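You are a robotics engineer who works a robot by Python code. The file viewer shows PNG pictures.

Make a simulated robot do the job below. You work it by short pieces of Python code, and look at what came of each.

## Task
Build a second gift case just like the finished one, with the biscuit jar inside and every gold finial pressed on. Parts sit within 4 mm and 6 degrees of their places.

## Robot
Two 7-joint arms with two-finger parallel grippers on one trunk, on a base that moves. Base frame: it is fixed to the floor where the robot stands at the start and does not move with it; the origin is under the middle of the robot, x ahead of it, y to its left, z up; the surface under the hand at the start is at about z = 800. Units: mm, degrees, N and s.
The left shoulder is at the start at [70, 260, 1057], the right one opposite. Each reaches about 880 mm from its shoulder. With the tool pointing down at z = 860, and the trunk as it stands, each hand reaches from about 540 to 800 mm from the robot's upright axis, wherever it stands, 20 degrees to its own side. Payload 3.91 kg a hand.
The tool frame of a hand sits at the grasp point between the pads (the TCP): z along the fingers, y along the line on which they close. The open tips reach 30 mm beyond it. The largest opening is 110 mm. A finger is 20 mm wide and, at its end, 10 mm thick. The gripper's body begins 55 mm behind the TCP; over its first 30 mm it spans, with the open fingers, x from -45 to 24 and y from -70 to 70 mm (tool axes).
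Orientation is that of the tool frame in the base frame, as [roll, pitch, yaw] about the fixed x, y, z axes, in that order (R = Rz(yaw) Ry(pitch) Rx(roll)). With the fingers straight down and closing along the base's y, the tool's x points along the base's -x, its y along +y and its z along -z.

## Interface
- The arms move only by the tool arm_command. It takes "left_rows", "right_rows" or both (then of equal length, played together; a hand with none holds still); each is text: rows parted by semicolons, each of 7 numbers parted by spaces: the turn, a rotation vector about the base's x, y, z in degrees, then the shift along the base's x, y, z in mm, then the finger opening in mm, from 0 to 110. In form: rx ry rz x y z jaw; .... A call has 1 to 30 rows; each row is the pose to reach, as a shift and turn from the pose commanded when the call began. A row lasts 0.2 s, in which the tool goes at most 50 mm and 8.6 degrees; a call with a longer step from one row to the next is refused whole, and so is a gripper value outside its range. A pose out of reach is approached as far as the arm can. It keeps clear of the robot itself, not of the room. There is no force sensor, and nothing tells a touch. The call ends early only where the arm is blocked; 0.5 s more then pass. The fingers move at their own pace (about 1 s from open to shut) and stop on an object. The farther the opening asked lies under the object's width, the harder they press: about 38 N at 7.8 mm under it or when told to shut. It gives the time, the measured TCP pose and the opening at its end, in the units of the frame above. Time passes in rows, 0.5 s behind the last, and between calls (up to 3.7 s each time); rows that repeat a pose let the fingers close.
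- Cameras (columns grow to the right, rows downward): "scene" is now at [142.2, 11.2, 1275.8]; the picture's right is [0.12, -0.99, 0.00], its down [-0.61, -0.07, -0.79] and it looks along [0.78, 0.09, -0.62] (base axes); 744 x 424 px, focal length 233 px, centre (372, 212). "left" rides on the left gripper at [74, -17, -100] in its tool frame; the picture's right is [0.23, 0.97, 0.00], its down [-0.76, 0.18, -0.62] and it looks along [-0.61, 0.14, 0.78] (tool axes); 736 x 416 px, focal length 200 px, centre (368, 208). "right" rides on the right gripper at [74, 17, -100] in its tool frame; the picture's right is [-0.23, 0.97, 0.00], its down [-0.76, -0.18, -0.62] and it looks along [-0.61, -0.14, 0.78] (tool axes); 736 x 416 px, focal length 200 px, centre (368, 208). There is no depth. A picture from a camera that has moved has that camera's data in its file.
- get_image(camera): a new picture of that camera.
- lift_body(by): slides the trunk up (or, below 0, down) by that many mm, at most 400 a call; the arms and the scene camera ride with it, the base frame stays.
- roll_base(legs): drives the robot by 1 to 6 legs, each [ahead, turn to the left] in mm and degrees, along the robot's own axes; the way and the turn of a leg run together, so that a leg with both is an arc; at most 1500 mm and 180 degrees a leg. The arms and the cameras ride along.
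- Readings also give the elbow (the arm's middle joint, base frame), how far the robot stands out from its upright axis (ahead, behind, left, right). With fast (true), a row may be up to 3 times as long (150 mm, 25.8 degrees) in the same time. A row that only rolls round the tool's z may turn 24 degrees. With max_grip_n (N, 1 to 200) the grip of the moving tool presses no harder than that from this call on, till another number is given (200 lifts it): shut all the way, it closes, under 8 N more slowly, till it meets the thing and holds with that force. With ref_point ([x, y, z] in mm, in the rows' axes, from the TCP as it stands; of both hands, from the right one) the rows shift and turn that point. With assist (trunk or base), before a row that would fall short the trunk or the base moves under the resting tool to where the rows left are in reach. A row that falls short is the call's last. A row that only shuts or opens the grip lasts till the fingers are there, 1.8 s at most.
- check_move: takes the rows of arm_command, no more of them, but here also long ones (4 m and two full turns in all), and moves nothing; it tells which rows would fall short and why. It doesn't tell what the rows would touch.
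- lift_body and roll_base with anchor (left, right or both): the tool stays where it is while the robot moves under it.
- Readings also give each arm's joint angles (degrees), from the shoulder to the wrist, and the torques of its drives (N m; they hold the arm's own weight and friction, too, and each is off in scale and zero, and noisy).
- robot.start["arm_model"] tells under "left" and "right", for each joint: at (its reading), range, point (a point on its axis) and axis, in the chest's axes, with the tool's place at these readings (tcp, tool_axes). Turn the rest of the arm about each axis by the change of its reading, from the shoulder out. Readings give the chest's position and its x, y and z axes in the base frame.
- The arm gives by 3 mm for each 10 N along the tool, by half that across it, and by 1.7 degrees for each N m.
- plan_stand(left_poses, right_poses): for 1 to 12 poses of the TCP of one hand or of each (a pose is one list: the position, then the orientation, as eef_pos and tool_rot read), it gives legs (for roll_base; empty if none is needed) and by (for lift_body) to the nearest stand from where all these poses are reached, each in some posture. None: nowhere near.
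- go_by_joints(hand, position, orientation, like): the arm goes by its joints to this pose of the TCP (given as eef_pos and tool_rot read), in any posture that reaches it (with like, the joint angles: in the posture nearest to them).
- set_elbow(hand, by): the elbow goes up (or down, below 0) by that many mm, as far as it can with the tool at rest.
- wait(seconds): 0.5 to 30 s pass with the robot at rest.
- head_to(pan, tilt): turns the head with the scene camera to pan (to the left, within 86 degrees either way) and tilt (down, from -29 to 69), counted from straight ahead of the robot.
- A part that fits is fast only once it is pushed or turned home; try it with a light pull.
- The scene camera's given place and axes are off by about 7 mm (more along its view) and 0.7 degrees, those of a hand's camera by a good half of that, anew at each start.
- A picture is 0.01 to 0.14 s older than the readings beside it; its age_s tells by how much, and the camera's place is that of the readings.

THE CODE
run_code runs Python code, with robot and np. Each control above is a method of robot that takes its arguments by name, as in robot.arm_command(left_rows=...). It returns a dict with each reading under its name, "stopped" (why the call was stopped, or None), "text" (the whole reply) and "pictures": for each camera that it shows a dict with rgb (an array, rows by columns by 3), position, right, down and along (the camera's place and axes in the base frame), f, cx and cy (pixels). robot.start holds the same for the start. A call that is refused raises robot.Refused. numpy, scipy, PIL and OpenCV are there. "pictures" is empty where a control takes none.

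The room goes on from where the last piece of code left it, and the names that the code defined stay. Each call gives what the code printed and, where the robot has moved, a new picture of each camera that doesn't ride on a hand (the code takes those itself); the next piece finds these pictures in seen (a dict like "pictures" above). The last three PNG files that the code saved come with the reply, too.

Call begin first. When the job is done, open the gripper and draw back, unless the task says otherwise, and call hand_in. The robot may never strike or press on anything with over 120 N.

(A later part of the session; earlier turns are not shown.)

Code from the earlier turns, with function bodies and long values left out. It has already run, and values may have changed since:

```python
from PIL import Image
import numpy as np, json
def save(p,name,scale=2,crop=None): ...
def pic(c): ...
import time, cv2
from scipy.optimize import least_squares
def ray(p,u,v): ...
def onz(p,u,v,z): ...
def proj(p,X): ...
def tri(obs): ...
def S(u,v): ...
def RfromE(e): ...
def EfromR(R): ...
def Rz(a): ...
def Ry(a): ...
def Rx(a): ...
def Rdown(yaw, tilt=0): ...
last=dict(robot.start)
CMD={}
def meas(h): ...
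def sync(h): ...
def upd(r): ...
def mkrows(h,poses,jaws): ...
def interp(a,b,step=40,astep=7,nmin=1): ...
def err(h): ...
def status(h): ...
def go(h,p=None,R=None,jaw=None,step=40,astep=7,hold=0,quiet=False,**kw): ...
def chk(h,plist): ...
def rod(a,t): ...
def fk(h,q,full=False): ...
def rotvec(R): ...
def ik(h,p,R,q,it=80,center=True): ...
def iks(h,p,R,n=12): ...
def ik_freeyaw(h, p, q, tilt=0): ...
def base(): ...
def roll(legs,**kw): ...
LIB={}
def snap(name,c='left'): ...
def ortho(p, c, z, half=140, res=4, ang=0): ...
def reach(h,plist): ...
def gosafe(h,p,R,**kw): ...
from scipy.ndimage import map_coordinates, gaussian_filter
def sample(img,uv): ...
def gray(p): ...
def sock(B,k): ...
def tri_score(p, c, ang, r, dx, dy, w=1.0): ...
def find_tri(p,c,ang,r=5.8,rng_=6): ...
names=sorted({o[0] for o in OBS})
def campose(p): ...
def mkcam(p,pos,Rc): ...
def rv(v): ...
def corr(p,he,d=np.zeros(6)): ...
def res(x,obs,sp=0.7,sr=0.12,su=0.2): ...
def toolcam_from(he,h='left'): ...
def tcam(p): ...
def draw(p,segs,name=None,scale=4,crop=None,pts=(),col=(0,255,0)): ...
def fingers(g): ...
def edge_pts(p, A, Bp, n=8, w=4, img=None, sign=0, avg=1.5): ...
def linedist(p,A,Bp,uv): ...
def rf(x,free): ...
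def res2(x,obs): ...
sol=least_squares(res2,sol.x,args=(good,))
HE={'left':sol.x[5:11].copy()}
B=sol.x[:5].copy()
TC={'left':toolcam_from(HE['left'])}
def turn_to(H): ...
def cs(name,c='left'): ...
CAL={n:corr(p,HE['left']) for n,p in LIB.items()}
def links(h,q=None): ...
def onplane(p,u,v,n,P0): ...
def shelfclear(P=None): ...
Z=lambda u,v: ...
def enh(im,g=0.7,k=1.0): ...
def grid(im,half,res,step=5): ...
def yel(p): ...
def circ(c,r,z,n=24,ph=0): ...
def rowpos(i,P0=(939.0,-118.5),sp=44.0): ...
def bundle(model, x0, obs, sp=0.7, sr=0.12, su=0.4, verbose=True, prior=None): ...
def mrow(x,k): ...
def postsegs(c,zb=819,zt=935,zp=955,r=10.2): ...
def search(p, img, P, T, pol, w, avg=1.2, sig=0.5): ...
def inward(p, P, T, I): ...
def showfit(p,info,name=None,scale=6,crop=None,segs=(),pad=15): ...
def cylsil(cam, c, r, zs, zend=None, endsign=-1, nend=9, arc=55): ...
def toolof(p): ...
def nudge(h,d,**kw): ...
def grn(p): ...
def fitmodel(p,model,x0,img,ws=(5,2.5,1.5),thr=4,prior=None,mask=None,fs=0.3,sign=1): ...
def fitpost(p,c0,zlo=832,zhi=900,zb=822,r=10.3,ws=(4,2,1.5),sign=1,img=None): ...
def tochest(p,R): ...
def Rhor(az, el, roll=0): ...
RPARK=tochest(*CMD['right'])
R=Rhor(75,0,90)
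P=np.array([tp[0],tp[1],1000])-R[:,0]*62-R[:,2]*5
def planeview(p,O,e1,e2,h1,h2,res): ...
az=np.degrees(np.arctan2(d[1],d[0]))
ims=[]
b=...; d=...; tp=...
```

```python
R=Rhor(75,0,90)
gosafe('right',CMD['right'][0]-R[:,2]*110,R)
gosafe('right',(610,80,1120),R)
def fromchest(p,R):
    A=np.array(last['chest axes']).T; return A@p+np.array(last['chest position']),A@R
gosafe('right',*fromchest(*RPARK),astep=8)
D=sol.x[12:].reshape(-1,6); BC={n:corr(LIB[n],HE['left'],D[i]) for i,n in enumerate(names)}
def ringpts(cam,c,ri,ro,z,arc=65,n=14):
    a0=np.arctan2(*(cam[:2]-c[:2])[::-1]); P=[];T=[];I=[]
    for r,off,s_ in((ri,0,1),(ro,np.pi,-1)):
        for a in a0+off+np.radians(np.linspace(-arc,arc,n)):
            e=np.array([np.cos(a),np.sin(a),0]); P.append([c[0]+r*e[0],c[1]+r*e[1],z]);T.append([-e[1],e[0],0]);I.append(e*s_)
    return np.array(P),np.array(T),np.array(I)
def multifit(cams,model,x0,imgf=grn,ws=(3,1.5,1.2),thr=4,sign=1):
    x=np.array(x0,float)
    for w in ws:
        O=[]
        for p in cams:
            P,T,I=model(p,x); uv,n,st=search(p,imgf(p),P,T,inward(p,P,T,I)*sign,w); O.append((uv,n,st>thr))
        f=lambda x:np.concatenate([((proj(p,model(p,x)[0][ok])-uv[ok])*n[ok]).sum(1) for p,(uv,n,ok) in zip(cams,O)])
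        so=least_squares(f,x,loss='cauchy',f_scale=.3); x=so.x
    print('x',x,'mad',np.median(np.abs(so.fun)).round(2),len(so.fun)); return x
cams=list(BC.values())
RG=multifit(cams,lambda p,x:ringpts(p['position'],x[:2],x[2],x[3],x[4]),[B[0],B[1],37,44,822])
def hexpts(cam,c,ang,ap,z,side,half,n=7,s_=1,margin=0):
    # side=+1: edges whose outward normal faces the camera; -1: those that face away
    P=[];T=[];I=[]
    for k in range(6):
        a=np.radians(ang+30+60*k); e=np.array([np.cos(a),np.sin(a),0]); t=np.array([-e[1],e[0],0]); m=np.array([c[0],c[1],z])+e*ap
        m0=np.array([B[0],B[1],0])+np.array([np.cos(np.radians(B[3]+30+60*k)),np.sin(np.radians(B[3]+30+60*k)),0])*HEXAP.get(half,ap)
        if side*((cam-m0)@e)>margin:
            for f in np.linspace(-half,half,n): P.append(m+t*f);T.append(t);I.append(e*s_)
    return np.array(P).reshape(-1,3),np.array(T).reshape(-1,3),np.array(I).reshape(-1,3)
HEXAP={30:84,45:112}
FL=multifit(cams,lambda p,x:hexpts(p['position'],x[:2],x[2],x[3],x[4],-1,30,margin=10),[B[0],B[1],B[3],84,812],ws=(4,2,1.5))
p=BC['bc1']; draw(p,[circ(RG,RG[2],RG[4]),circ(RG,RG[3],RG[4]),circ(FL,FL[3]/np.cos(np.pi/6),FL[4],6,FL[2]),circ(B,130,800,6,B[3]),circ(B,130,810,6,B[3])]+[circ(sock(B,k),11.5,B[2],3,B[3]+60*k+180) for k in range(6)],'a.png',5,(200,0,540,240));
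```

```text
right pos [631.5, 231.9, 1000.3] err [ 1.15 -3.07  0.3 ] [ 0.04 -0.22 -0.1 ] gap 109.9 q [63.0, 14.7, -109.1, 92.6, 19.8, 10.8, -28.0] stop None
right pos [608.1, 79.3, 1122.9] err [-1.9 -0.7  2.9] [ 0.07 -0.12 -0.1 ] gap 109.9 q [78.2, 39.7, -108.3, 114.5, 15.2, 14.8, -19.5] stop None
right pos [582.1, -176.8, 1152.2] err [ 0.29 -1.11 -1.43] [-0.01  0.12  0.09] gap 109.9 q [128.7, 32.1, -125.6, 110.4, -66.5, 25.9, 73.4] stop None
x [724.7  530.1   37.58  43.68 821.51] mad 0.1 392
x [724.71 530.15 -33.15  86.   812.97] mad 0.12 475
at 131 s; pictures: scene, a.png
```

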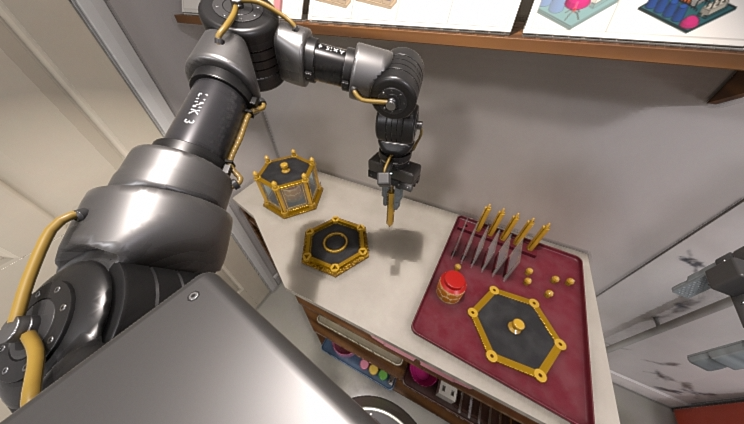

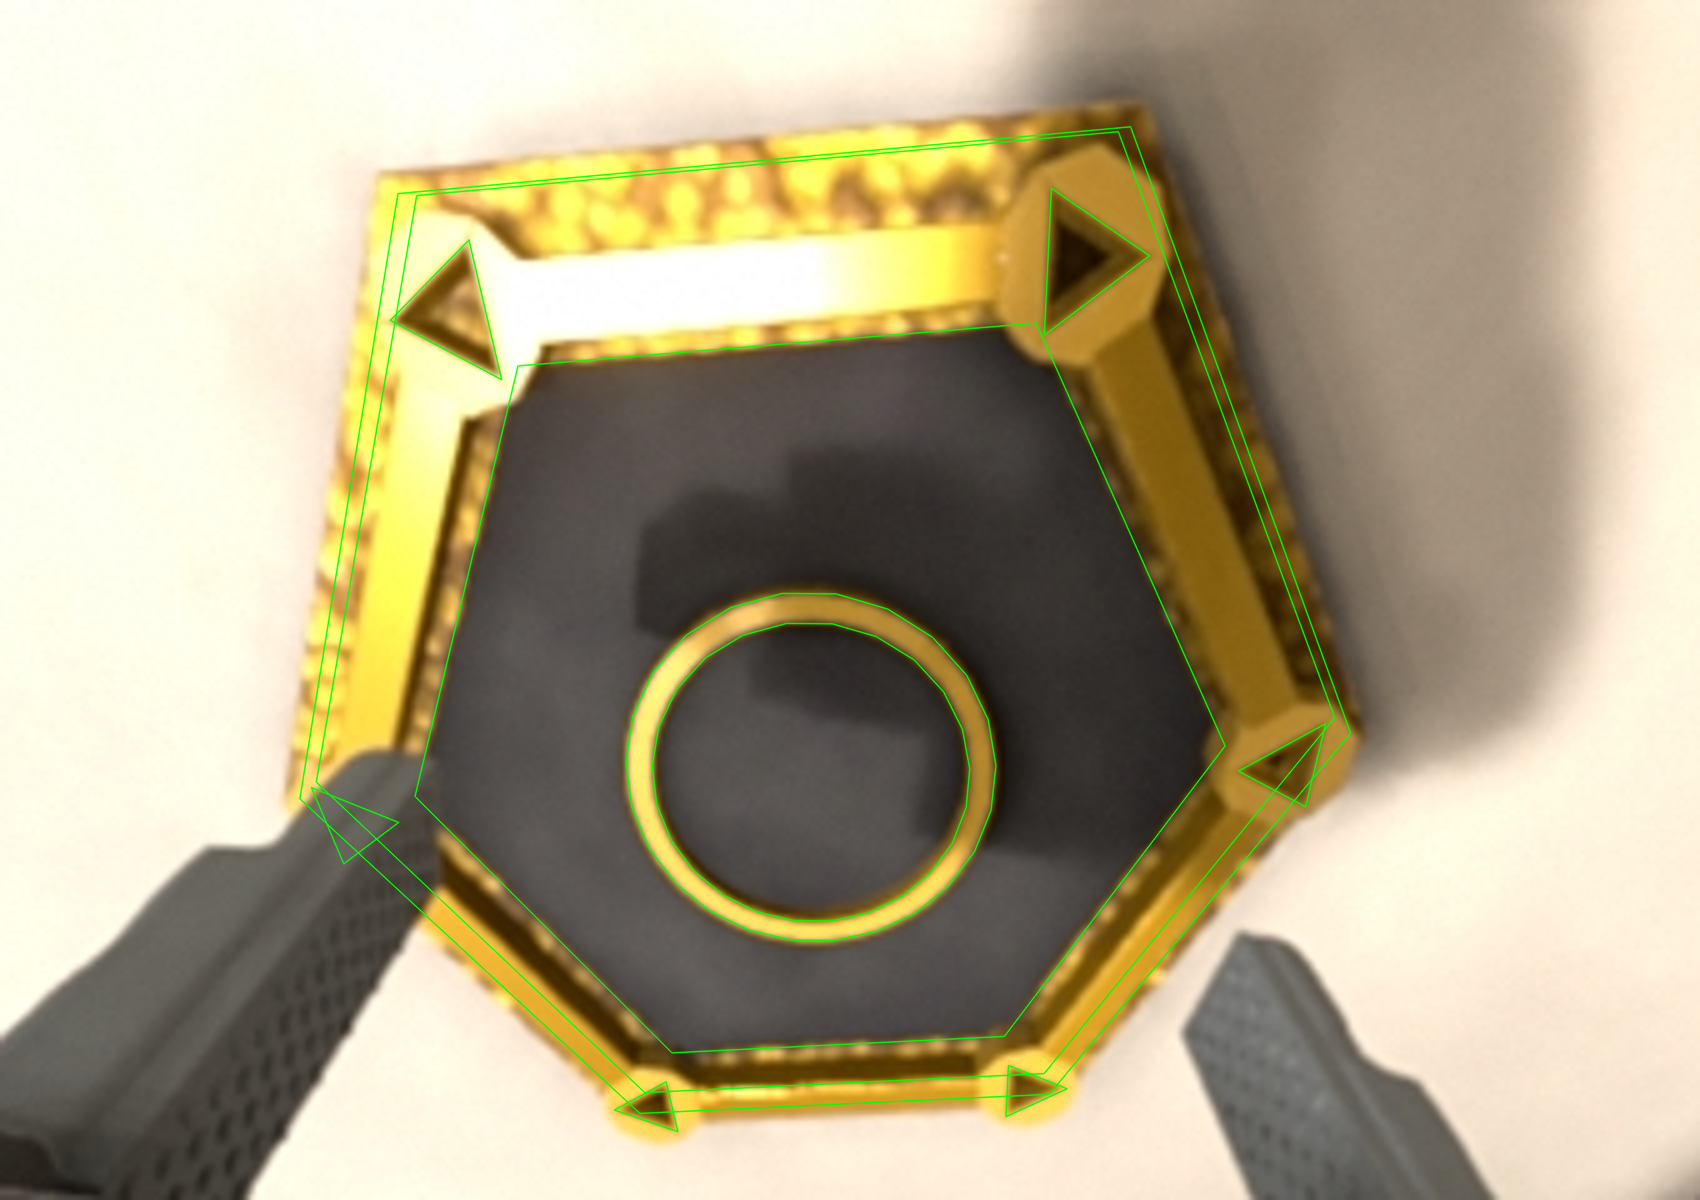

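```python
for u,v in[(1372,448),(1085,568),(1443,592),(1214,655)]: print(onz(CAL['b0'],u/2,v/2,992))
POSTS=set()   # sockets filled
JAR=[False]
def basepts(cam,x,free):
    c=x[:2]; dz=x[3]
    P,T,I=ringpts(cam,c,RG[2],RG[3],RG[4]+dz,n=16)
    P=list(P);T=list(T);I=list(I)
    for k in range(6):
        a0=np.radians(B[3]+30+60*k); e0=np.array([np.cos(a0),np.sin(a0),0])
        if (cam-np.array([B[0],B[1],0])-e0*86)@e0<-5:
            a=np.radians(x[2]+30+60*k); e=np.array([np.cos(a),np.sin(a),0]); t=np.array([-e[1],e[0],0]); m=np.array([c[0],c[1],FL[4]+dz])+e*FL[3]
            for f in np.linspace(-32,32,10): P.append(m+t*f);T.append(t);I.append(e)
    for k in free:
        s0=sock([x[0],x[1],B[2]+dz,x[2],B[4]],k)
        for j in range(3):
            a=np.radians(x[2]+60*k+120*j); e=np.array([np.cos(a),np.sin(a),0]); t=np.array([-e[1],e[0],0])
            for f in(-4.5,-1.5,1.5,4.5): P.append(s0+e*5.75+t*f);T.append(t);I.append(e)
    return np.array(P),np.array(T),np.array(I)
def boxhit(o,P,lo,hi):
    d=P-o; d=np.where(np.abs(d)<1e-9,1e-9,d); t0=(np.array(lo)-o)/d; t1=(np.array(hi)-o)/d
    a=np.minimum(t0,t1).max(1); b=np.maximum(t0,t1).min(1); return (a<b)&(b>0)&(a<1)
def cylhit(o,P,c,r,z0,z1):
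    d=P-o; ta=np.clip((z0-o[2])/d[:,2],0,1); tb=np.clip((z1-o[2])/d[:,2],0,1); lo,hi=np.minimum(ta,tb),np.maximum(ta,tb)
    t=np.clip(((np.array(c[:2])-o[:2])*d[:,:2]).sum(1)/(d[:,:2]**2).sum(1),lo,hi)
    return (np.linalg.norm(o[:2]+t[:,None]*d[:,:2]-c[:2],axis=1)<r)&(hi>lo)
def vis(p,held=None,extra=()):
    tp,tR=toolof(p); o=TC[p['cam']][0]; g=last[p['cam']+'_finger_gap']/2 if 'gap' not in p else p['gap']/2; p['gap']=g*2
    def m(P):
        Q=(P-tp)@tR; hid=boxhit(o,Q,(-13,g-3,-60),(13,g+19,34))|boxhit(o,Q,(-13,-g-19,-60),(13,-g+3,34))|boxhit(o,Q,(-48,-75,-200),(27,75,-50))
        if held is not None: hid|=boxhit(o,Q,*held)
        for k in POSTS: hid|=cylhit(p['position'],P,sock(B,k),13.5,B[2],B[2]+130)
        if JAR[0]: hid|=cylhit(p['position'],P,B,40,813,905)
        for e in extra: hid|=e(p['position'],P)
        return ~hid
    return m
HPOST=((-13,-13,-40),(13,13,108))
def fitbase(p,held=None,extra=(),show=None,ws=(3.5,2,1.2)):
    free=[k for k in range(6) if k not in POSTS]
    x,inf=fitmodel(p,lambda x:basepts(p['position'],x,free),[B[0],B[1],B[3],0],grn(p),ws=ws,mask=vis(p,held,extra),prior=lambda x:[x[3]/3,(x[2]-B[3])/2])
    if show: showfit(p,inf,show,4)
    return np.array([x[0],x[1],B[2]+x[3],x[2],B[4]]),inf
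def bearing(P):
    c=base()[0]; return np.degrees(np.arctan2(P[1]-c[1],P[0]-c[0]))
k=2; sk=sock(B,k); psi=B[3]+60*k-150
gosafe('left',(720,400,1075),Rdown(psi),astep=8)
turn_to(bearing(sk)-38)
gosafe('left',(sk[0],sk[1],1060),Rdown(psi),astep=8)
gosafe('left',(sk[0],sk[1],948),Rdown(psi),step=25)
a=cs('k2a'); Bx,inf=fitbase(a,HPOST,show='a.png'); tp,tR=toolof(a)
print(Bx,inf['n'],inf['mad'],'socket - peg tip',sock(Bx,k)-(tp+tR@[0,0,106.8]))
save(a,'b.png')
```

```text
[769.39 763.   992.  ]
[839.91 695.23 992.  ]
[884.52 884.04 992.  ]
[955.81 817.61 992.  ]
left pos [719.9, 401.7, 1075.1] err [-0.1  1.7  0.1] [-0.09 -0.27 -0.14] gap 18.9 q [117.7, 42.8, -123.0, 110.3, -70.4, 14.0, 104.4] stop None
base [157.7, 200.1, 0.0] (array([ 157.4,  198.1, 1286.7]), np.float64(-0.057295760414500616)) None
left pos [732.2, 639.6, 1059.4] err [ 1.52 -0.07 -0.6 ] [ 0.14 -0.27 -0.04] gap 18.9 q [115.2, 42.4, -132.3, 81.4, -68.1, 21.5, 63.3] stop None
left pos [729.6, 638.8, 946.9] err [-1.08 -0.87 -1.1 ] [ 0.09  0.05 -0.04] gap 18.9 q [98.4, 43.6, -124.8, 77.1, -62.9, 12.1, 61.5] stop None
[725.74 529.34 827.12 -33.51 109.75] 60 0.11005760288006608 socket - peg tip [  2.6    1.83 -13.62]
at 137 s; pictures: scene, a.png, b.png
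```

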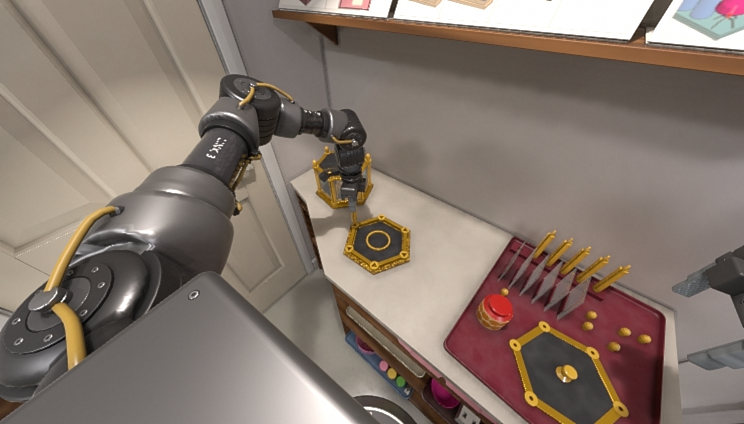

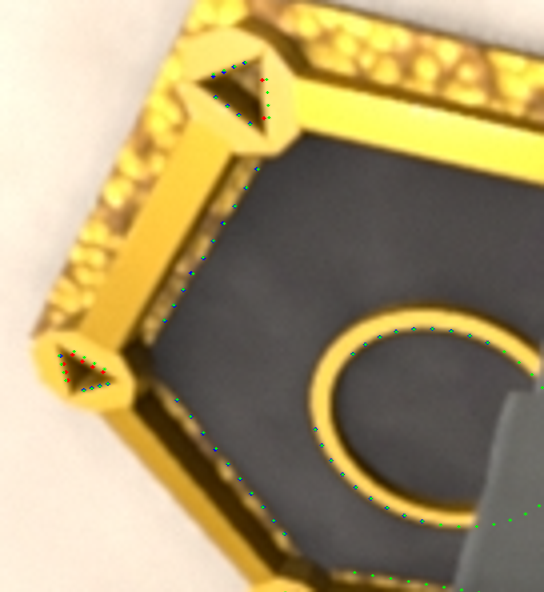

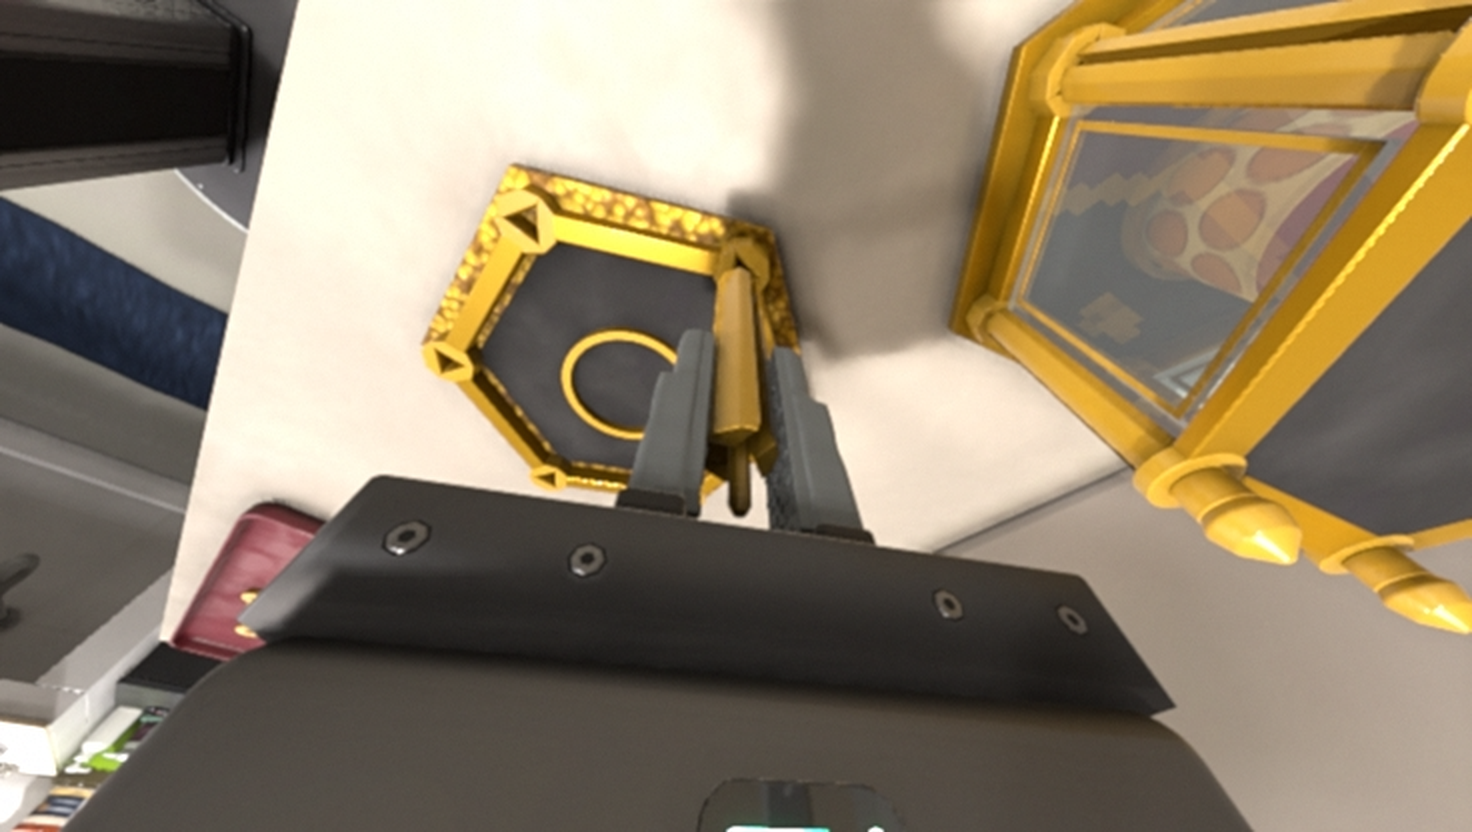

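```python
def blu(p):
    if 'bl' not in p: p['bl']=np.sqrt(p['rgb'][...,2].astype(float))*16
    return p['bl']
HEXAP[45]=117
def notfinger(p,P): return vis(p)(P)
for p in cams: p['gap']=109.6
def multifit(cams,model,x0,imgf=grn,ws=(3,1.5,1.2),thr=4,sign=1,prior=None):
    x=np.array(x0,float)
    for w in ws:
        O=[]
        for p in cams:
            P,T,I=model(p,x)
            if len(P)==0: continue
            uv,n,st=search(p,imgf(p),P,T,inward(p,P,T,I)*sign,w); O.append((p,uv,n,(st>thr)&vis(p)(P)))
        f=lambda x:np.concatenate([((proj(p,model(p,x)[0][ok])-uv[ok])*n[ok]).sum(1) for p,uv,n,ok in O]+([prior(x)] if prior else []))
        so=least_squares(f,x,loss='cauchy',f_scale=.3); x=so.x
    print('x',x,'mad',np.median(np.abs(so.fun)).round(2),len(so.fun)); return x
def outer(p,x,side):
    P=[];T=[];I=[]
    for k in range(6):
        a0=np.radians(B[3]+30+60*k); e0=np.array([np.cos(a0),np.sin(a0),0]); d=(p['position']-np.array([B[0],B[1],0]))@e0-117; sl=d/(p['position'][2]-810)
        if (side==1 and sl>0) or (side==-1 and -0.7<sl<=0):
            a=np.radians(x[2]+30+60*k); e=np.array([np.cos(a),np.sin(a),0]); t=np.array([-e[1],e[0],0]); m=np.array([x[0],x[1],x[4]])+e*x[3]
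            for f in np.linspace(-36,36,10): P.append(m+t*f);T.append(t);I.append(e)
    return np.array(P).reshape(-1,3),np.array(T).reshape(-1,3),np.array(I).reshape(-1,3)
OT=multifit(cams,lambda p,x:outer(p,x,-1),[B[0],B[1],B[3],117,812],blu,ws=(4,2,1.5))
OB=multifit(cams,lambda p,x:outer(p,x,1),[B[0],B[1],B[3],117,802],blu,ws=(4,2,1.5))
def fitmulti(p,models,x0,ws,prior,mask,thr=4):
    x=np.array(x0,float)
    for w in ws:
        O=[]
        for m,img,sg in models:
            P,T,I=m(x)
            if len(P)==0: continue
            uv,n,st=search(p,img,P,T,inward(p,P,T,I)*sg,w); O.append((m,uv,n,(st>thr)&(mask(P) if mask else True)))
        f=lambda x:np.concatenate([((proj(p,m(x)[0][ok])-uv[ok])*n[ok]).sum(1) for m,uv,n,ok in O]+[prior(x)])
        so=least_squares(f,x,loss='cauchy',f_scale=max(.3,w/5)); x=so.x
    uv=np.concatenate([o[1][o[3]] for o in O]); r=so.fun[:len(uv)]
    return x,dict(uv=uv,r=r,n=len(uv),mad=round(float(np.median(np.abs(r))),2),P=np.concatenate([o[0](x)[0] for o in O]))
def fitbase(p,held=None,extra=(),show=None,ws=(3.5,2,1.2)):
    free=[k for k in range(6) if k not in POSTS]
    ms=[(lambda x:basepts(p['position'],x,free),grn(p),1),(lambda x:outer(p,[x[0],x[1],x[2],OT[3],OT[4]+x[3]],-1),blu(p),1),(lambda x:outer(p,[x[0],x[1],x[2],OB[3],OB[4]+x[3]],1),blu(p),1)]
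    x,inf=fitmulti(p,ms,[B[0],B[1],B[3],0],ws,lambda x:[x[3]/2,(x[2]-B[3])/.5],vis(p,held,extra))
    if show: showfit(p,inf,show,4)
    return np.array([x[0],x[1],B[2]+x[3],x[2],B[4]]),inf
a=CAL['k2a']; Bx,inf=fitbase(a,HPOST,show='a.png'); tp,tR=toolof(a)
print(Bx,inf['n'],inf['mad'],'socket - peg tip',sock(Bx,k)-(tp+tR@[0,0,106.8]))
```

```text
x [724.27 529.85 -32.9  115.36 811.59] mad 0.4 461
x [726.47 529.13 -33.09 117.11 804.13] mad 0.2 32
[725.18 526.91 824.63 -33.15 109.75] 82 0.26 socket - peg tip [  1.36  -0.55 -16.12]
at 137 s; pictures: a.png
```

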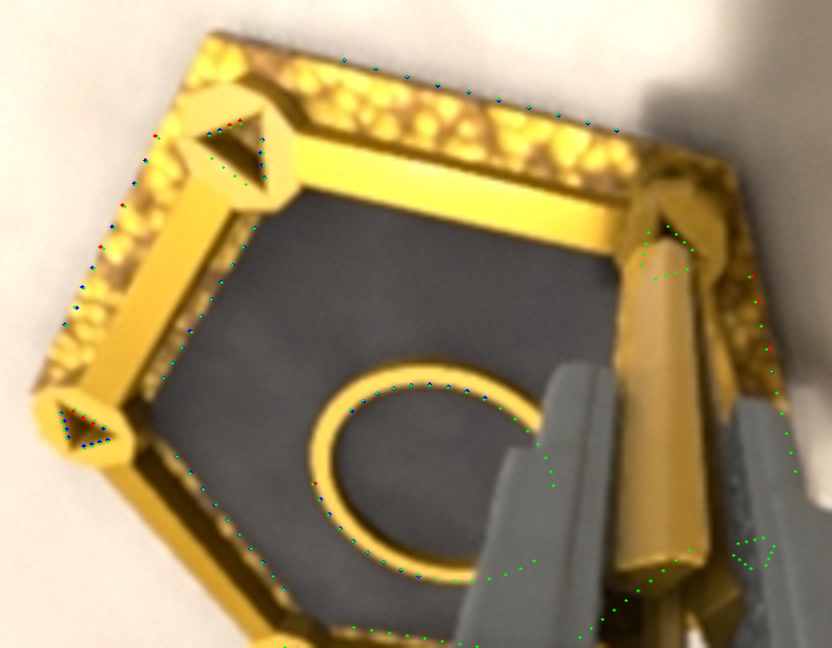

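```python
acc=[];
for n,p in BC.items():
    for kk in range(6):
        s0=sock(B,kk); d=p['position']-s0; uv=proj(p,s0)
        if np.linalg.norm(d[:2])/d[2]<0.45 and 25<uv[1]<230 and vis(p)(circ(s0,25,s0[2],8)).all():
            o=ortho(p,s0,s0[2],30,12,ang=B[3]+60*kk).astype(float)@[.3,.59,.11]; o=np.sqrt(np.clip(o,0,None))
            gy,gx=np.gradient(gaussian_filter(o,2)); acc.append((o,np.hypot(gx,gy)))
print(len(acc))
m=np.mean([a_[0] for a_ in acc],0); g=np.mean([a_[1] for a_ in acc],0)
f=lambda x:np.repeat(((x-x.min())/(x.max()-x.min())*255).astype(np.uint8)[...,None],3,2)
Image.fromarray(np.hstack([grid(f(m),30,12),grid(f(g),30,12)])).save('a.png')
```

```text
20
at 137 s; pictures: a.png
```

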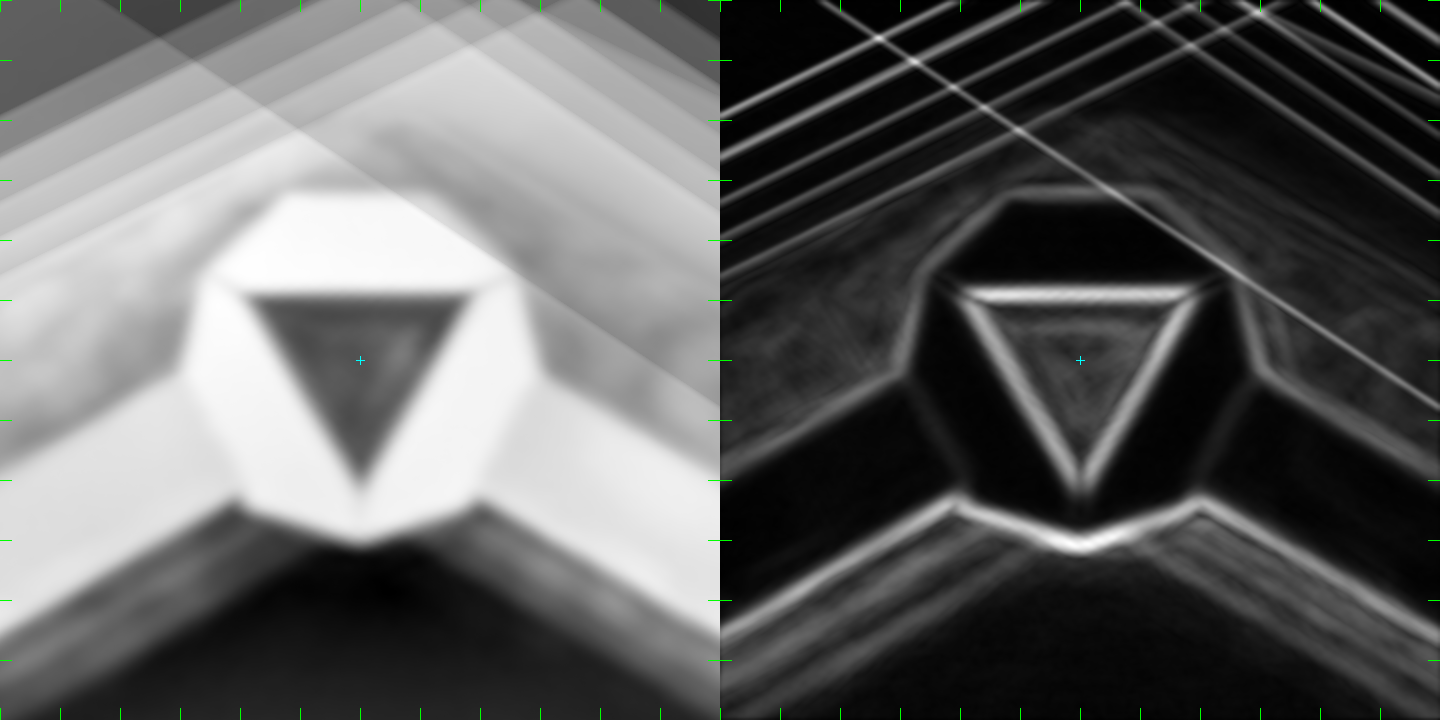

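```python
def toppts(x,hw=6.1,ap=14.3):
    P=[];T=[];I=[]; Bx=[x[0],x[1],B[2]+x[3],x[2],B[4]]
    for k in range(6):
        s0,s1=sock(Bx,k),sock(Bx,k+1); t=(s1-s0)/np.linalg.norm(s1-s0); e=np.array([t[1],-t[0],0])
        for f in np.linspace(20,90,8):
            for s_ in(1,-1): P.append(s0+t*f+e*s_*hw);T.append(t);I.append(-e*s_)
        for j in(0,40,-40,80,-80,160,-160):
            a=np.radians(x[2]+60*k+j); e=np.array([np.cos(a),np.sin(a),0]); t=np.array([-e[1],e[0],0])
            for f in(-2,2): P.append(s0+e*ap+t*f);T.append(t);I.append(-e)
    return np.array(P),np.array(T),np.array(I)
TP_=multifit(cams,lambda p,x:toppts(x[:4],x[4],x[5]),[B[0],B[1],B[3],0,6.1,14.3],ws=(1.5,1.2))
def fitbase(p,held=None,extra=(),show=None,ws=(3.5,2,1.2),zs=0.25,as_=0.08,dz0=0):
    free=[k for k in range(6) if k not in POSTS]
    ms=[(lambda x:basepts(p['position'],x,free),grn(p),1),(lambda x:toppts(x,TP_[4],TP_[5]),grn(p),1)]
    x,inf=fitmulti(p,ms,[B[0],B[1],B[3],0],ws,lambda x:[(x[3]-dz0)*.15/zs,(x[2]-B[3])*.15/as_],vis(p,held,extra))
    if show: showfit(p,inf,show,4)
    return np.array([x[0],x[1],B[2]+x[3],x[2],B[4]]),inf
def pegoff(name,k,show=None,tip=(0,0,106.8)):
    a=cs(name); Bx,inf=fitbase(a,HPOST,show=show); tp,tR=toolof(a); d=sock(Bx,k)-(tp+tR@np.array(tip))
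    m=meas('left'); d2=sock(B,k)-(m[0]+m[1]@np.array(tip))
    print('B',Bx[:4],inf['n'],inf['mad'],'vision',d,'reading',d2); return d
d=pegoff('k2b',2,'a.png')
nudge('left',(d[0],d[1],d[2]+4),step=5,hold=1)
d=pegoff('k2c',2,'b.png')
```

```text
x [724.57 530.11 -33.15  -0.1    6.25  14.65] mad 0.35 1431
B [725.84 531.26 829.09 -32.78] 112 0.25 vision [  1.3    3.83 -11.65] reading [  1.17   0.7  -12.84]
left pos [731.3, 641.7, 941.8] err [-0.69 -1.8   1.45] [ 0.09  0.05 -0.04] gap 18.9 q [97.5, 43.4, -125.0, 75.7, -62.1, 12.3, 60.5] stop None
B [726.14 533.12 827.64 -32.95] 102 0.25 vision [ 0.07 -0.24 -5.25] reading [-0.53 -2.2  -7.74]
at 139 s; pictures: scene, a.png, b.png
```

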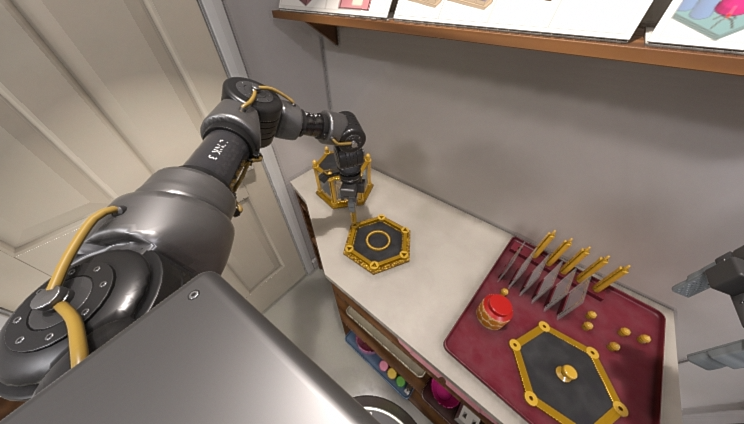

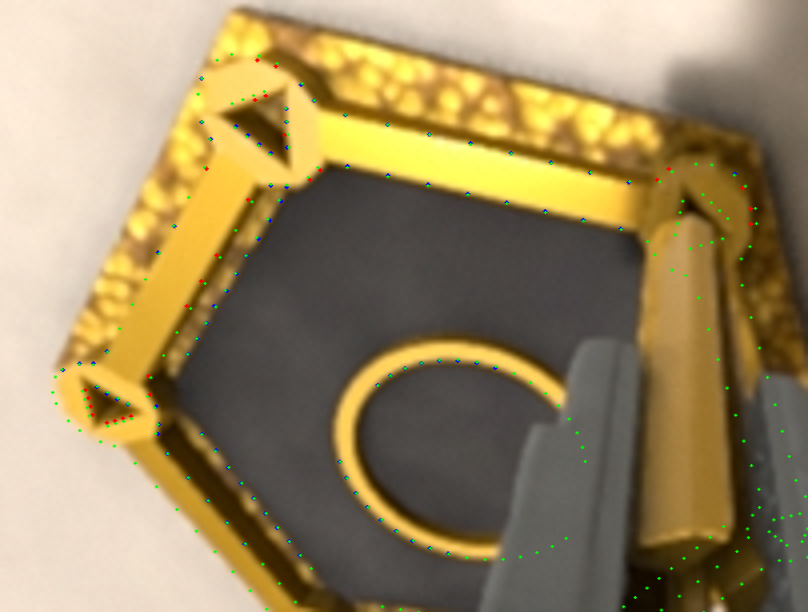

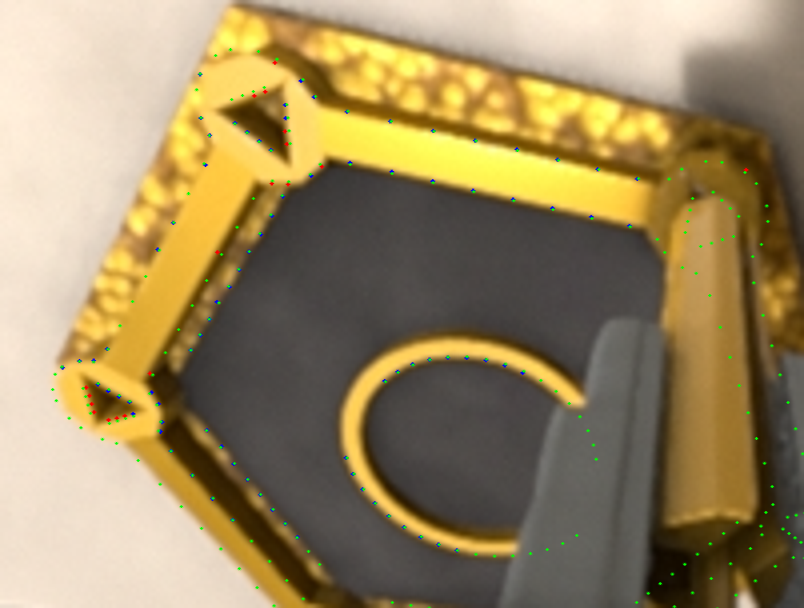

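```python
def fitbase(p,held=None,extra=(),show=None,ws=(3.5,2,1.2),zs=0.25,as_=0.08,use='rt'):
    free=[k for k in range(6) if k not in POSTS] if 't' in use else []
    ms=[(lambda x:basepts(p['position'],x,free),grn(p),1)]
    if 'b' in use: ms.append((lambda x:toppts(x,TP_[4],TP_[5]),grn(p),1))
    x,inf=fitmulti(p,ms,[B[0],B[1],B[3],0],ws,lambda x:[x[3]*.15/zs,(x[2]-B[3])*.15/as_],vis(p,held,extra))
    if show: showfit(p,inf,show,4)
    return np.array([x[0],x[1],B[2]+x[3],x[2],B[4]]),inf
for n in('k2a','k2b','k2c'):
    a=CAL[n]; tp,tR=toolof(a); tip=tp+tR@[0,0,106.8]; print(n,'tip',tip)
    for use in('r','rt','rtb'):
        for zs,as_ in((.25,.08),(3,1)):
            Bx,inf=fitbase(a,HPOST,use=use,zs=zs,as_=as_); print('  ',use,zs,Bx[:4],inf['mad'],sock(Bx,2)-tip)
    for kk in(3,4,5):
        c,sc_=find_tri(a,sock(B,kk),B[3]+60*kk); print('   tri',kk,c-sock(B,kk),round(sc_,2))
a=CAL['k2c']
Image.fromarray(np.hstack([grid(enh(ortho(CAL[n],sock(B,2),B[2],30,14,ang=B[3]+120)),30,14) for n in('k2b','k2c')])).save('a.png')
```

```text
k2a tip [729.86 637.05 840.75]
   r 0.25 [725.73 529.41 827.25 -33.15] 0.1 [  1.9    1.95 -13.5 ]
   r 3 [725.74 529.42 827.27 -33.09] 0.09 [  1.79   1.96 -13.47]
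   rt 0.25 [725.75 529.37 827.15 -33.45] 0.13 [  2.5    1.87 -13.6 ]
   rt 3 [725.76 529.34 827.14 -33.51] 0.12 [  2.61   1.84 -13.6 ]
   rtb 0.25 [725.85 531.32 829.19 -32.78] 0.23 [  1.31   3.89 -11.55]
   rtb 3 [725.87 531.41 829.3  -32.77] 0.22 [  1.31   3.98 -11.45]
   tri 3 [ 0.8 -0.6  0. ] 2.3
   tri 4 [ 1.1 -0.7  0. ] 1.91
   tri 5 [ 0.8 -1.2  0. ] 1.72
k2b tip [729.86 637.05 840.75]
   r 0.25 [725.73 529.45 827.27 -33.16] 0.09 [  1.91   1.98 -13.47]
   r 3 [725.75 529.55 827.39 -33.14] 0.09 [  1.91   2.08 -13.35]
   rt 0.25 [725.74 529.4  827.16 -33.42] 0.12 [  2.43   1.9  -13.58]
   rt 3 [725.73 529.33 827.08 -33.43] 0.11 [  2.43   1.84 -13.67]
   rtb 0.25 [725.84 531.26 829.09 -32.78] 0.25 [  1.3    3.83 -11.65]
   rtb 3 [725.9  531.34 829.2  -32.75] 0.24 [  1.3    3.92 -11.55]
   tri 3 [ 0.8 -0.6  0. ] 2.36
   tri 4 [ 1.1 -0.7  0. ] 1.95
   tri 5 [ 0.8 -1.2  0. ] 1.74
k2c tip [731.72 642.96 832.89]
   r 0.25 [725.99 531.67 826.29 -33.16] 0.08 [ 0.31 -1.71 -6.6 ]
   r 3 [725.91 531.26 825.82 -33.2 ] 0.09 [ 0.3  -2.12 -7.07]
   rt 0.25 [725.89 531.09 825.57 -33.45] 0.13 [ 0.76 -2.32 -7.33]
   rt 3 [725.88 530.93 825.41 -33.52] 0.11 [ 0.9  -2.49 -7.49]
   rtb 0.25 [726.14 533.12 827.64 -32.95] 0.25 [ 0.07 -0.24 -5.25]
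   rtb 3 [726.21 533.25 827.81 -32.92] 0.24 [ 0.08 -0.1  -5.09]
   tri 3 [1.3 1.9 0. ] 2.33
   tri 4 [1.7 3.  0. ] 1.91
   tri 5 [0.5 2.7 0. ] 1.71
at 139 s; pictures: a.png
```

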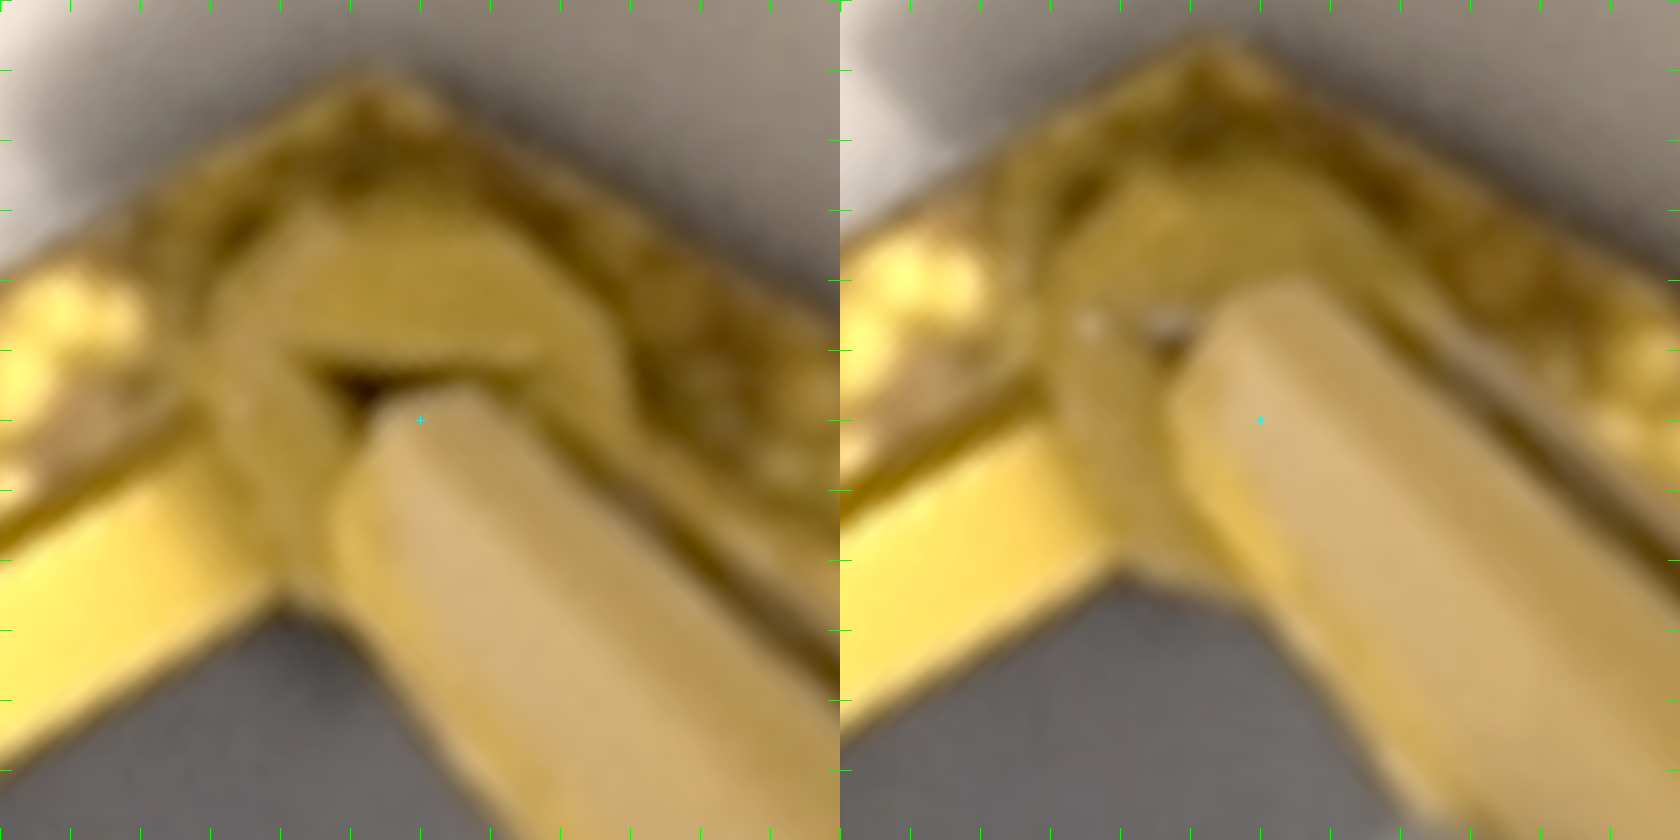

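```python
def pegoff(name,k,show=None,tip=(0,0,106.8)):
    a=cs(name); Bx,inf=fitbase(a,HPOST,show=show,use='r',zs=.6,as_=.15); tp,tR=toolof(a); d=sock(Bx,k)-(tp+tR@np.array(tip))
    m=meas('left'); d2=sock(B,k)-(m[0]+m[1]@np.array(tip))
    print('B',Bx[:4],inf['n'],inf['mad'],'vision',d,'reading',d2,'cmd z',CMD['left'][0][2].round(1)); return d
def tq(): return np.array(last['left_joint torques'])
nudge('left',(0.3,-2.0,-4),step=5,hold=1,quiet=True); d=pegoff('k2d',2); print(tq())
nudge('left',(d[0],d[1],d[2]-4),step=2,hold=1,quiet=True); d=pegoff('k2e',2); print(tq())
draw(CAL['k2e'],[],'a.png',8,(310,100,430,230));
```

```text
B [724.89 531.7  826.99 -33.13] 36 0.09 vision [-0.26 -0.37 -2.75] reading [-1.27 -0.92 -2.84] cmd z 936.3
[20.36 -2.27  6.32 -1.61 -0.01 -0.07  0.02]
B [724.29 531.28 827.08 -33.17] 34 0.07 vision [-1.14  0.2   3.38] reading [-2.85  0.15  4.96] cmd z 929.6
[19.43 -1.46  5.64 -0.64 -0.19 -0.11  0.04]
at 140 s; pictures: scene, a.png
```

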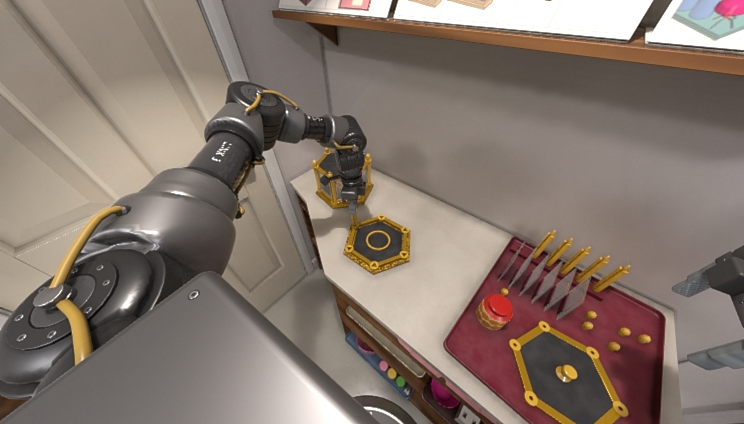

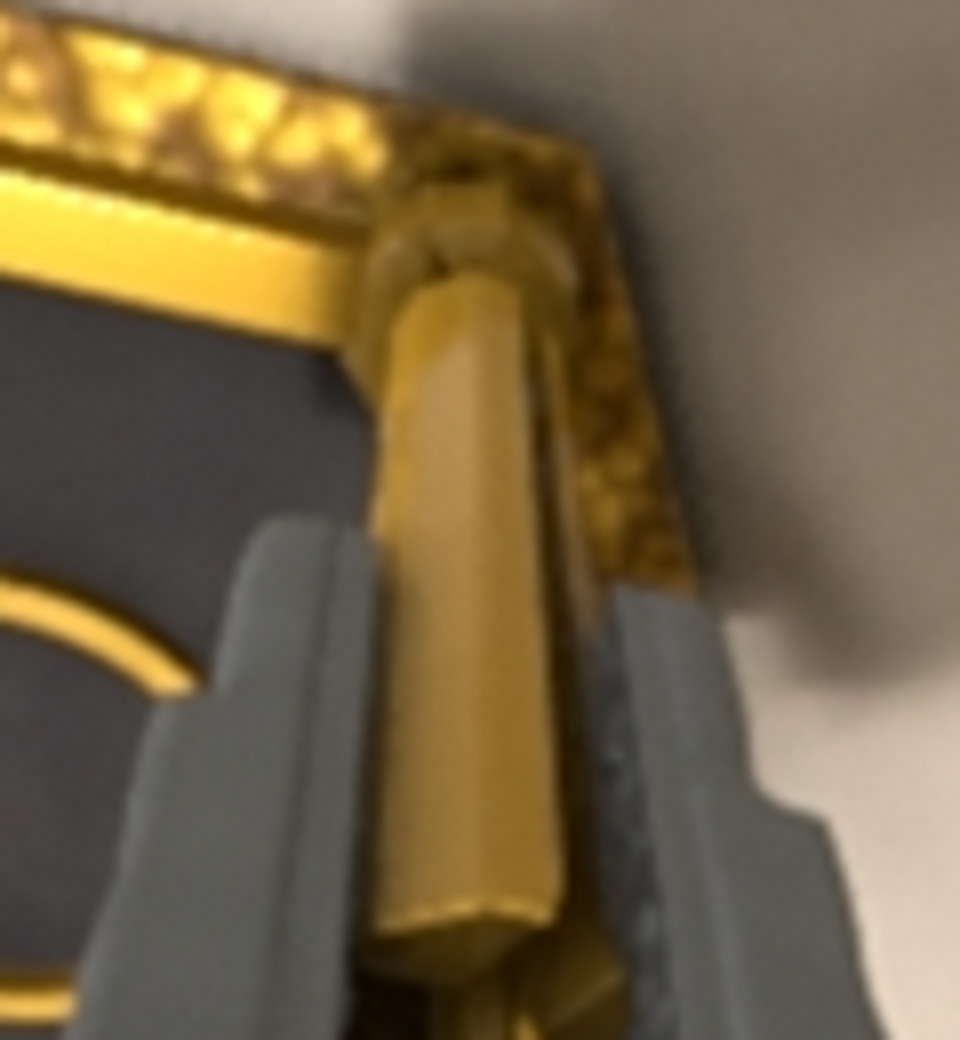

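```python
def force(t0,h='left'):
    q=last[h+'_joint angles']; pp,RR,pts,axs=fk(h,q,True); J=np.cross(axs,pp-pts)/1000  # 7x3
    dt=np.array(last[h+'_joint torques'])-t0; sg=np.array([.6,.5,.4,.4,.15,.12,.12])
    A=np.vstack([J/sg[:,None],np.eye(3)/30]); F=np.linalg.lstsq(A,np.r_[dt/sg,0,0,0],rcond=None)[0]
    return np.array(last['chest axes']).T@F   # force that the arm puts on the thing
t0=tq()
for dx,dz in((-0.8,-3),(0,-3),(0,-3),(0,-2)):
    nudge('left',(dx,0,dz),step=2,hold=1,quiet=True); d=pegoff('k2f',2); print('   F',force(t0),tq())
draw(CAL['k2f'],[],'a.png',8,(310,100,430,230));
```

```text
B [724.26 531.07 827.45 -33.14] 32 0.09 vision [0.34 0.62 7.38] reading [-1.8  -0.95  7.25] cmd z 926.6
   F [0.17 2.27 1.21] [20.48 -0.8   4.78 -1.58 -0.46 -0.45 -0.07]
B [724.45 530.95 827.06 -33.14] 31 0.09 vision [0.36 0.68 9.28] reading [0.03 0.06 9.35] cmd z 923.6
   F [-0.55  2.42  0.74] [19.37  0.1   5.21 -1.28 -0.65 -0.43  0.03]
B [724.92 531.21 827.14 -33.19] 30 0.08 vision [ 0.12  0.63 11.16] reading [ 0.73 -0.44 11.15] cmd z 920.6
   F [-0.18  2.83  1.19] [20.25  0.44  4.85 -1.11 -0.55 -0.54  0.02]
B [724.7  531.13 827.65 -33.16] 30 0.09 vision [ 0.09  0.12 10.57] reading [ 0.6  -0.3  11.25] cmd z 918.6
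   F [-0.22  2.24 -5.39] [16.82 -0.37  3.52 -1.1  -0.54 -0.39  0.05]
at 143 s; pictures: scene, a.png
```

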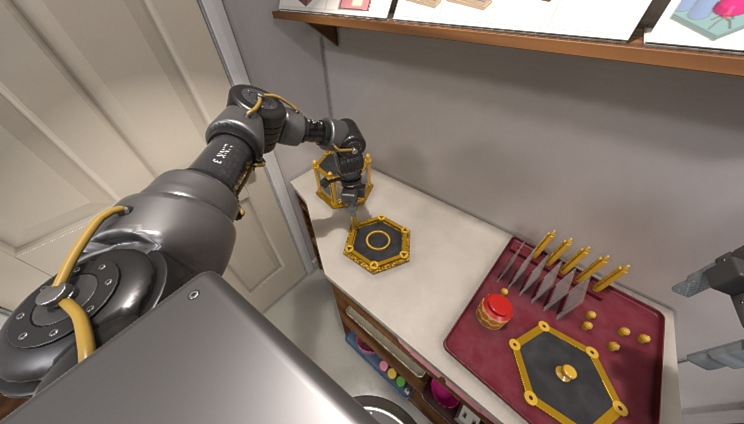

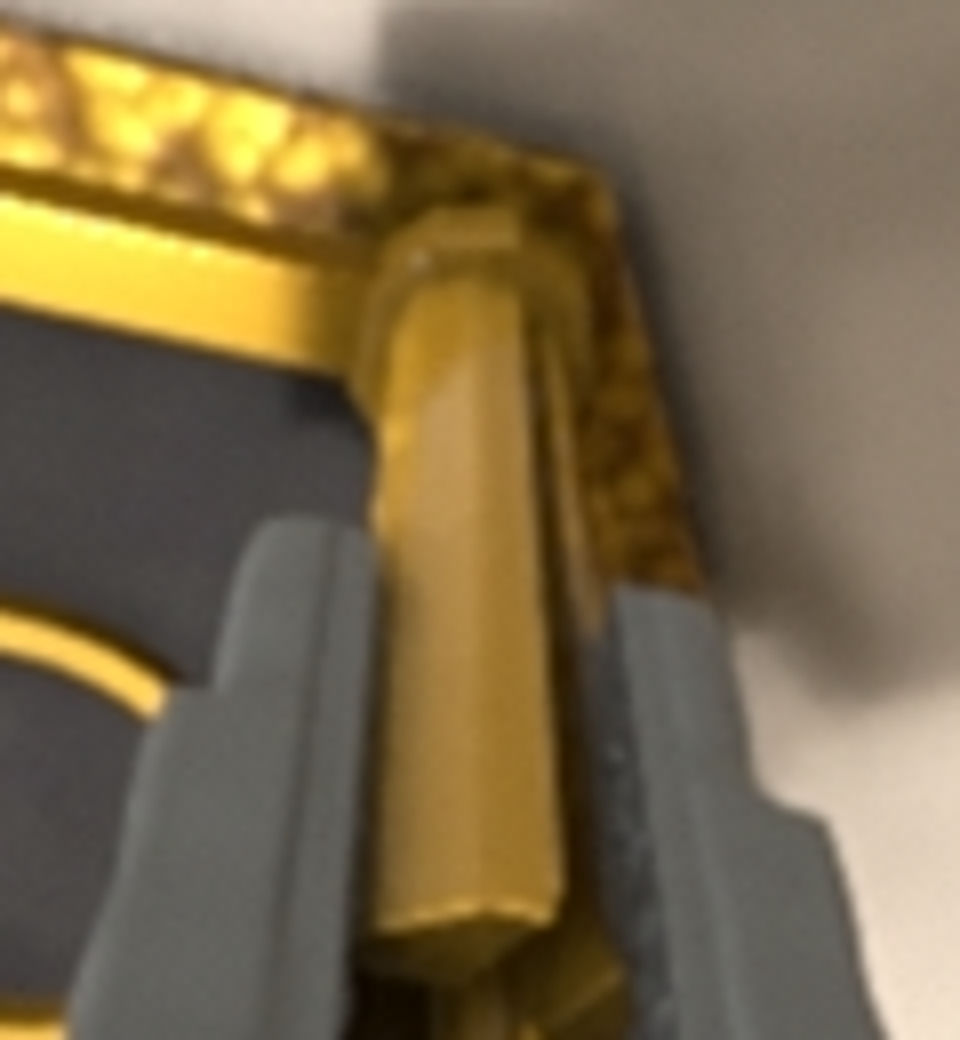

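```python
for dz in(-2,-2,-2,-2):
    nudge('left',(0,0,dz),step=2,hold=1,quiet=True); d=pegoff('k2g',2); F=force(t0); print('   F',F,tq())
    if F[2]<-28: break
Image.fromarray(np.hstack([draw(CAL[n],[],None,7,(310,100,430,260)) for n in('k2f','k2g')])).save('a.png')
```

```text
B [724.99 530.97 827.69 -33.2 ] 29 0.09 vision [ 0.01  0.19 10.69] reading [-1.15  0.33 11.45] cmd z 916.6
   F [-1.48  2.19 -7.63] [15.32  0.92  2.63 -0.86 -0.66 -0.11  0.  ]
B [723.98 531.76 827.17 -33.16] 29 0.1 vision [ 0.18  0.43 11.14] reading [-0.87  0.19 11.55] cmd z 914.6
   F [ -0.02   0.55 -12.54] [12.74 -0.05  3.31  0.11 -0.22 -0.14  0.06]
B [726.38 531.27 825.97 -33.15] 29 0.1 vision [ 0.29  0.68 11.25] reading [-0.82  0.33 11.55] cmd z 912.6
   F [  0.83   1.44 -15.77] [11.85 -0.56  2.25  0.35 -0.23 -0.49  0.  ]
B [725.42 531.14 827.67 -33.09] 29 0.09 vision [ 0.21  0.2  10.88] reading [-0.52  0.11 11.55] cmd z 910.6
   F [  0.7    0.47 -20.17] [ 9.63 -0.83  1.32  0.35 -0.07 -0.17  0.1 ]
at 145 s; pictures: scene, a.png
```

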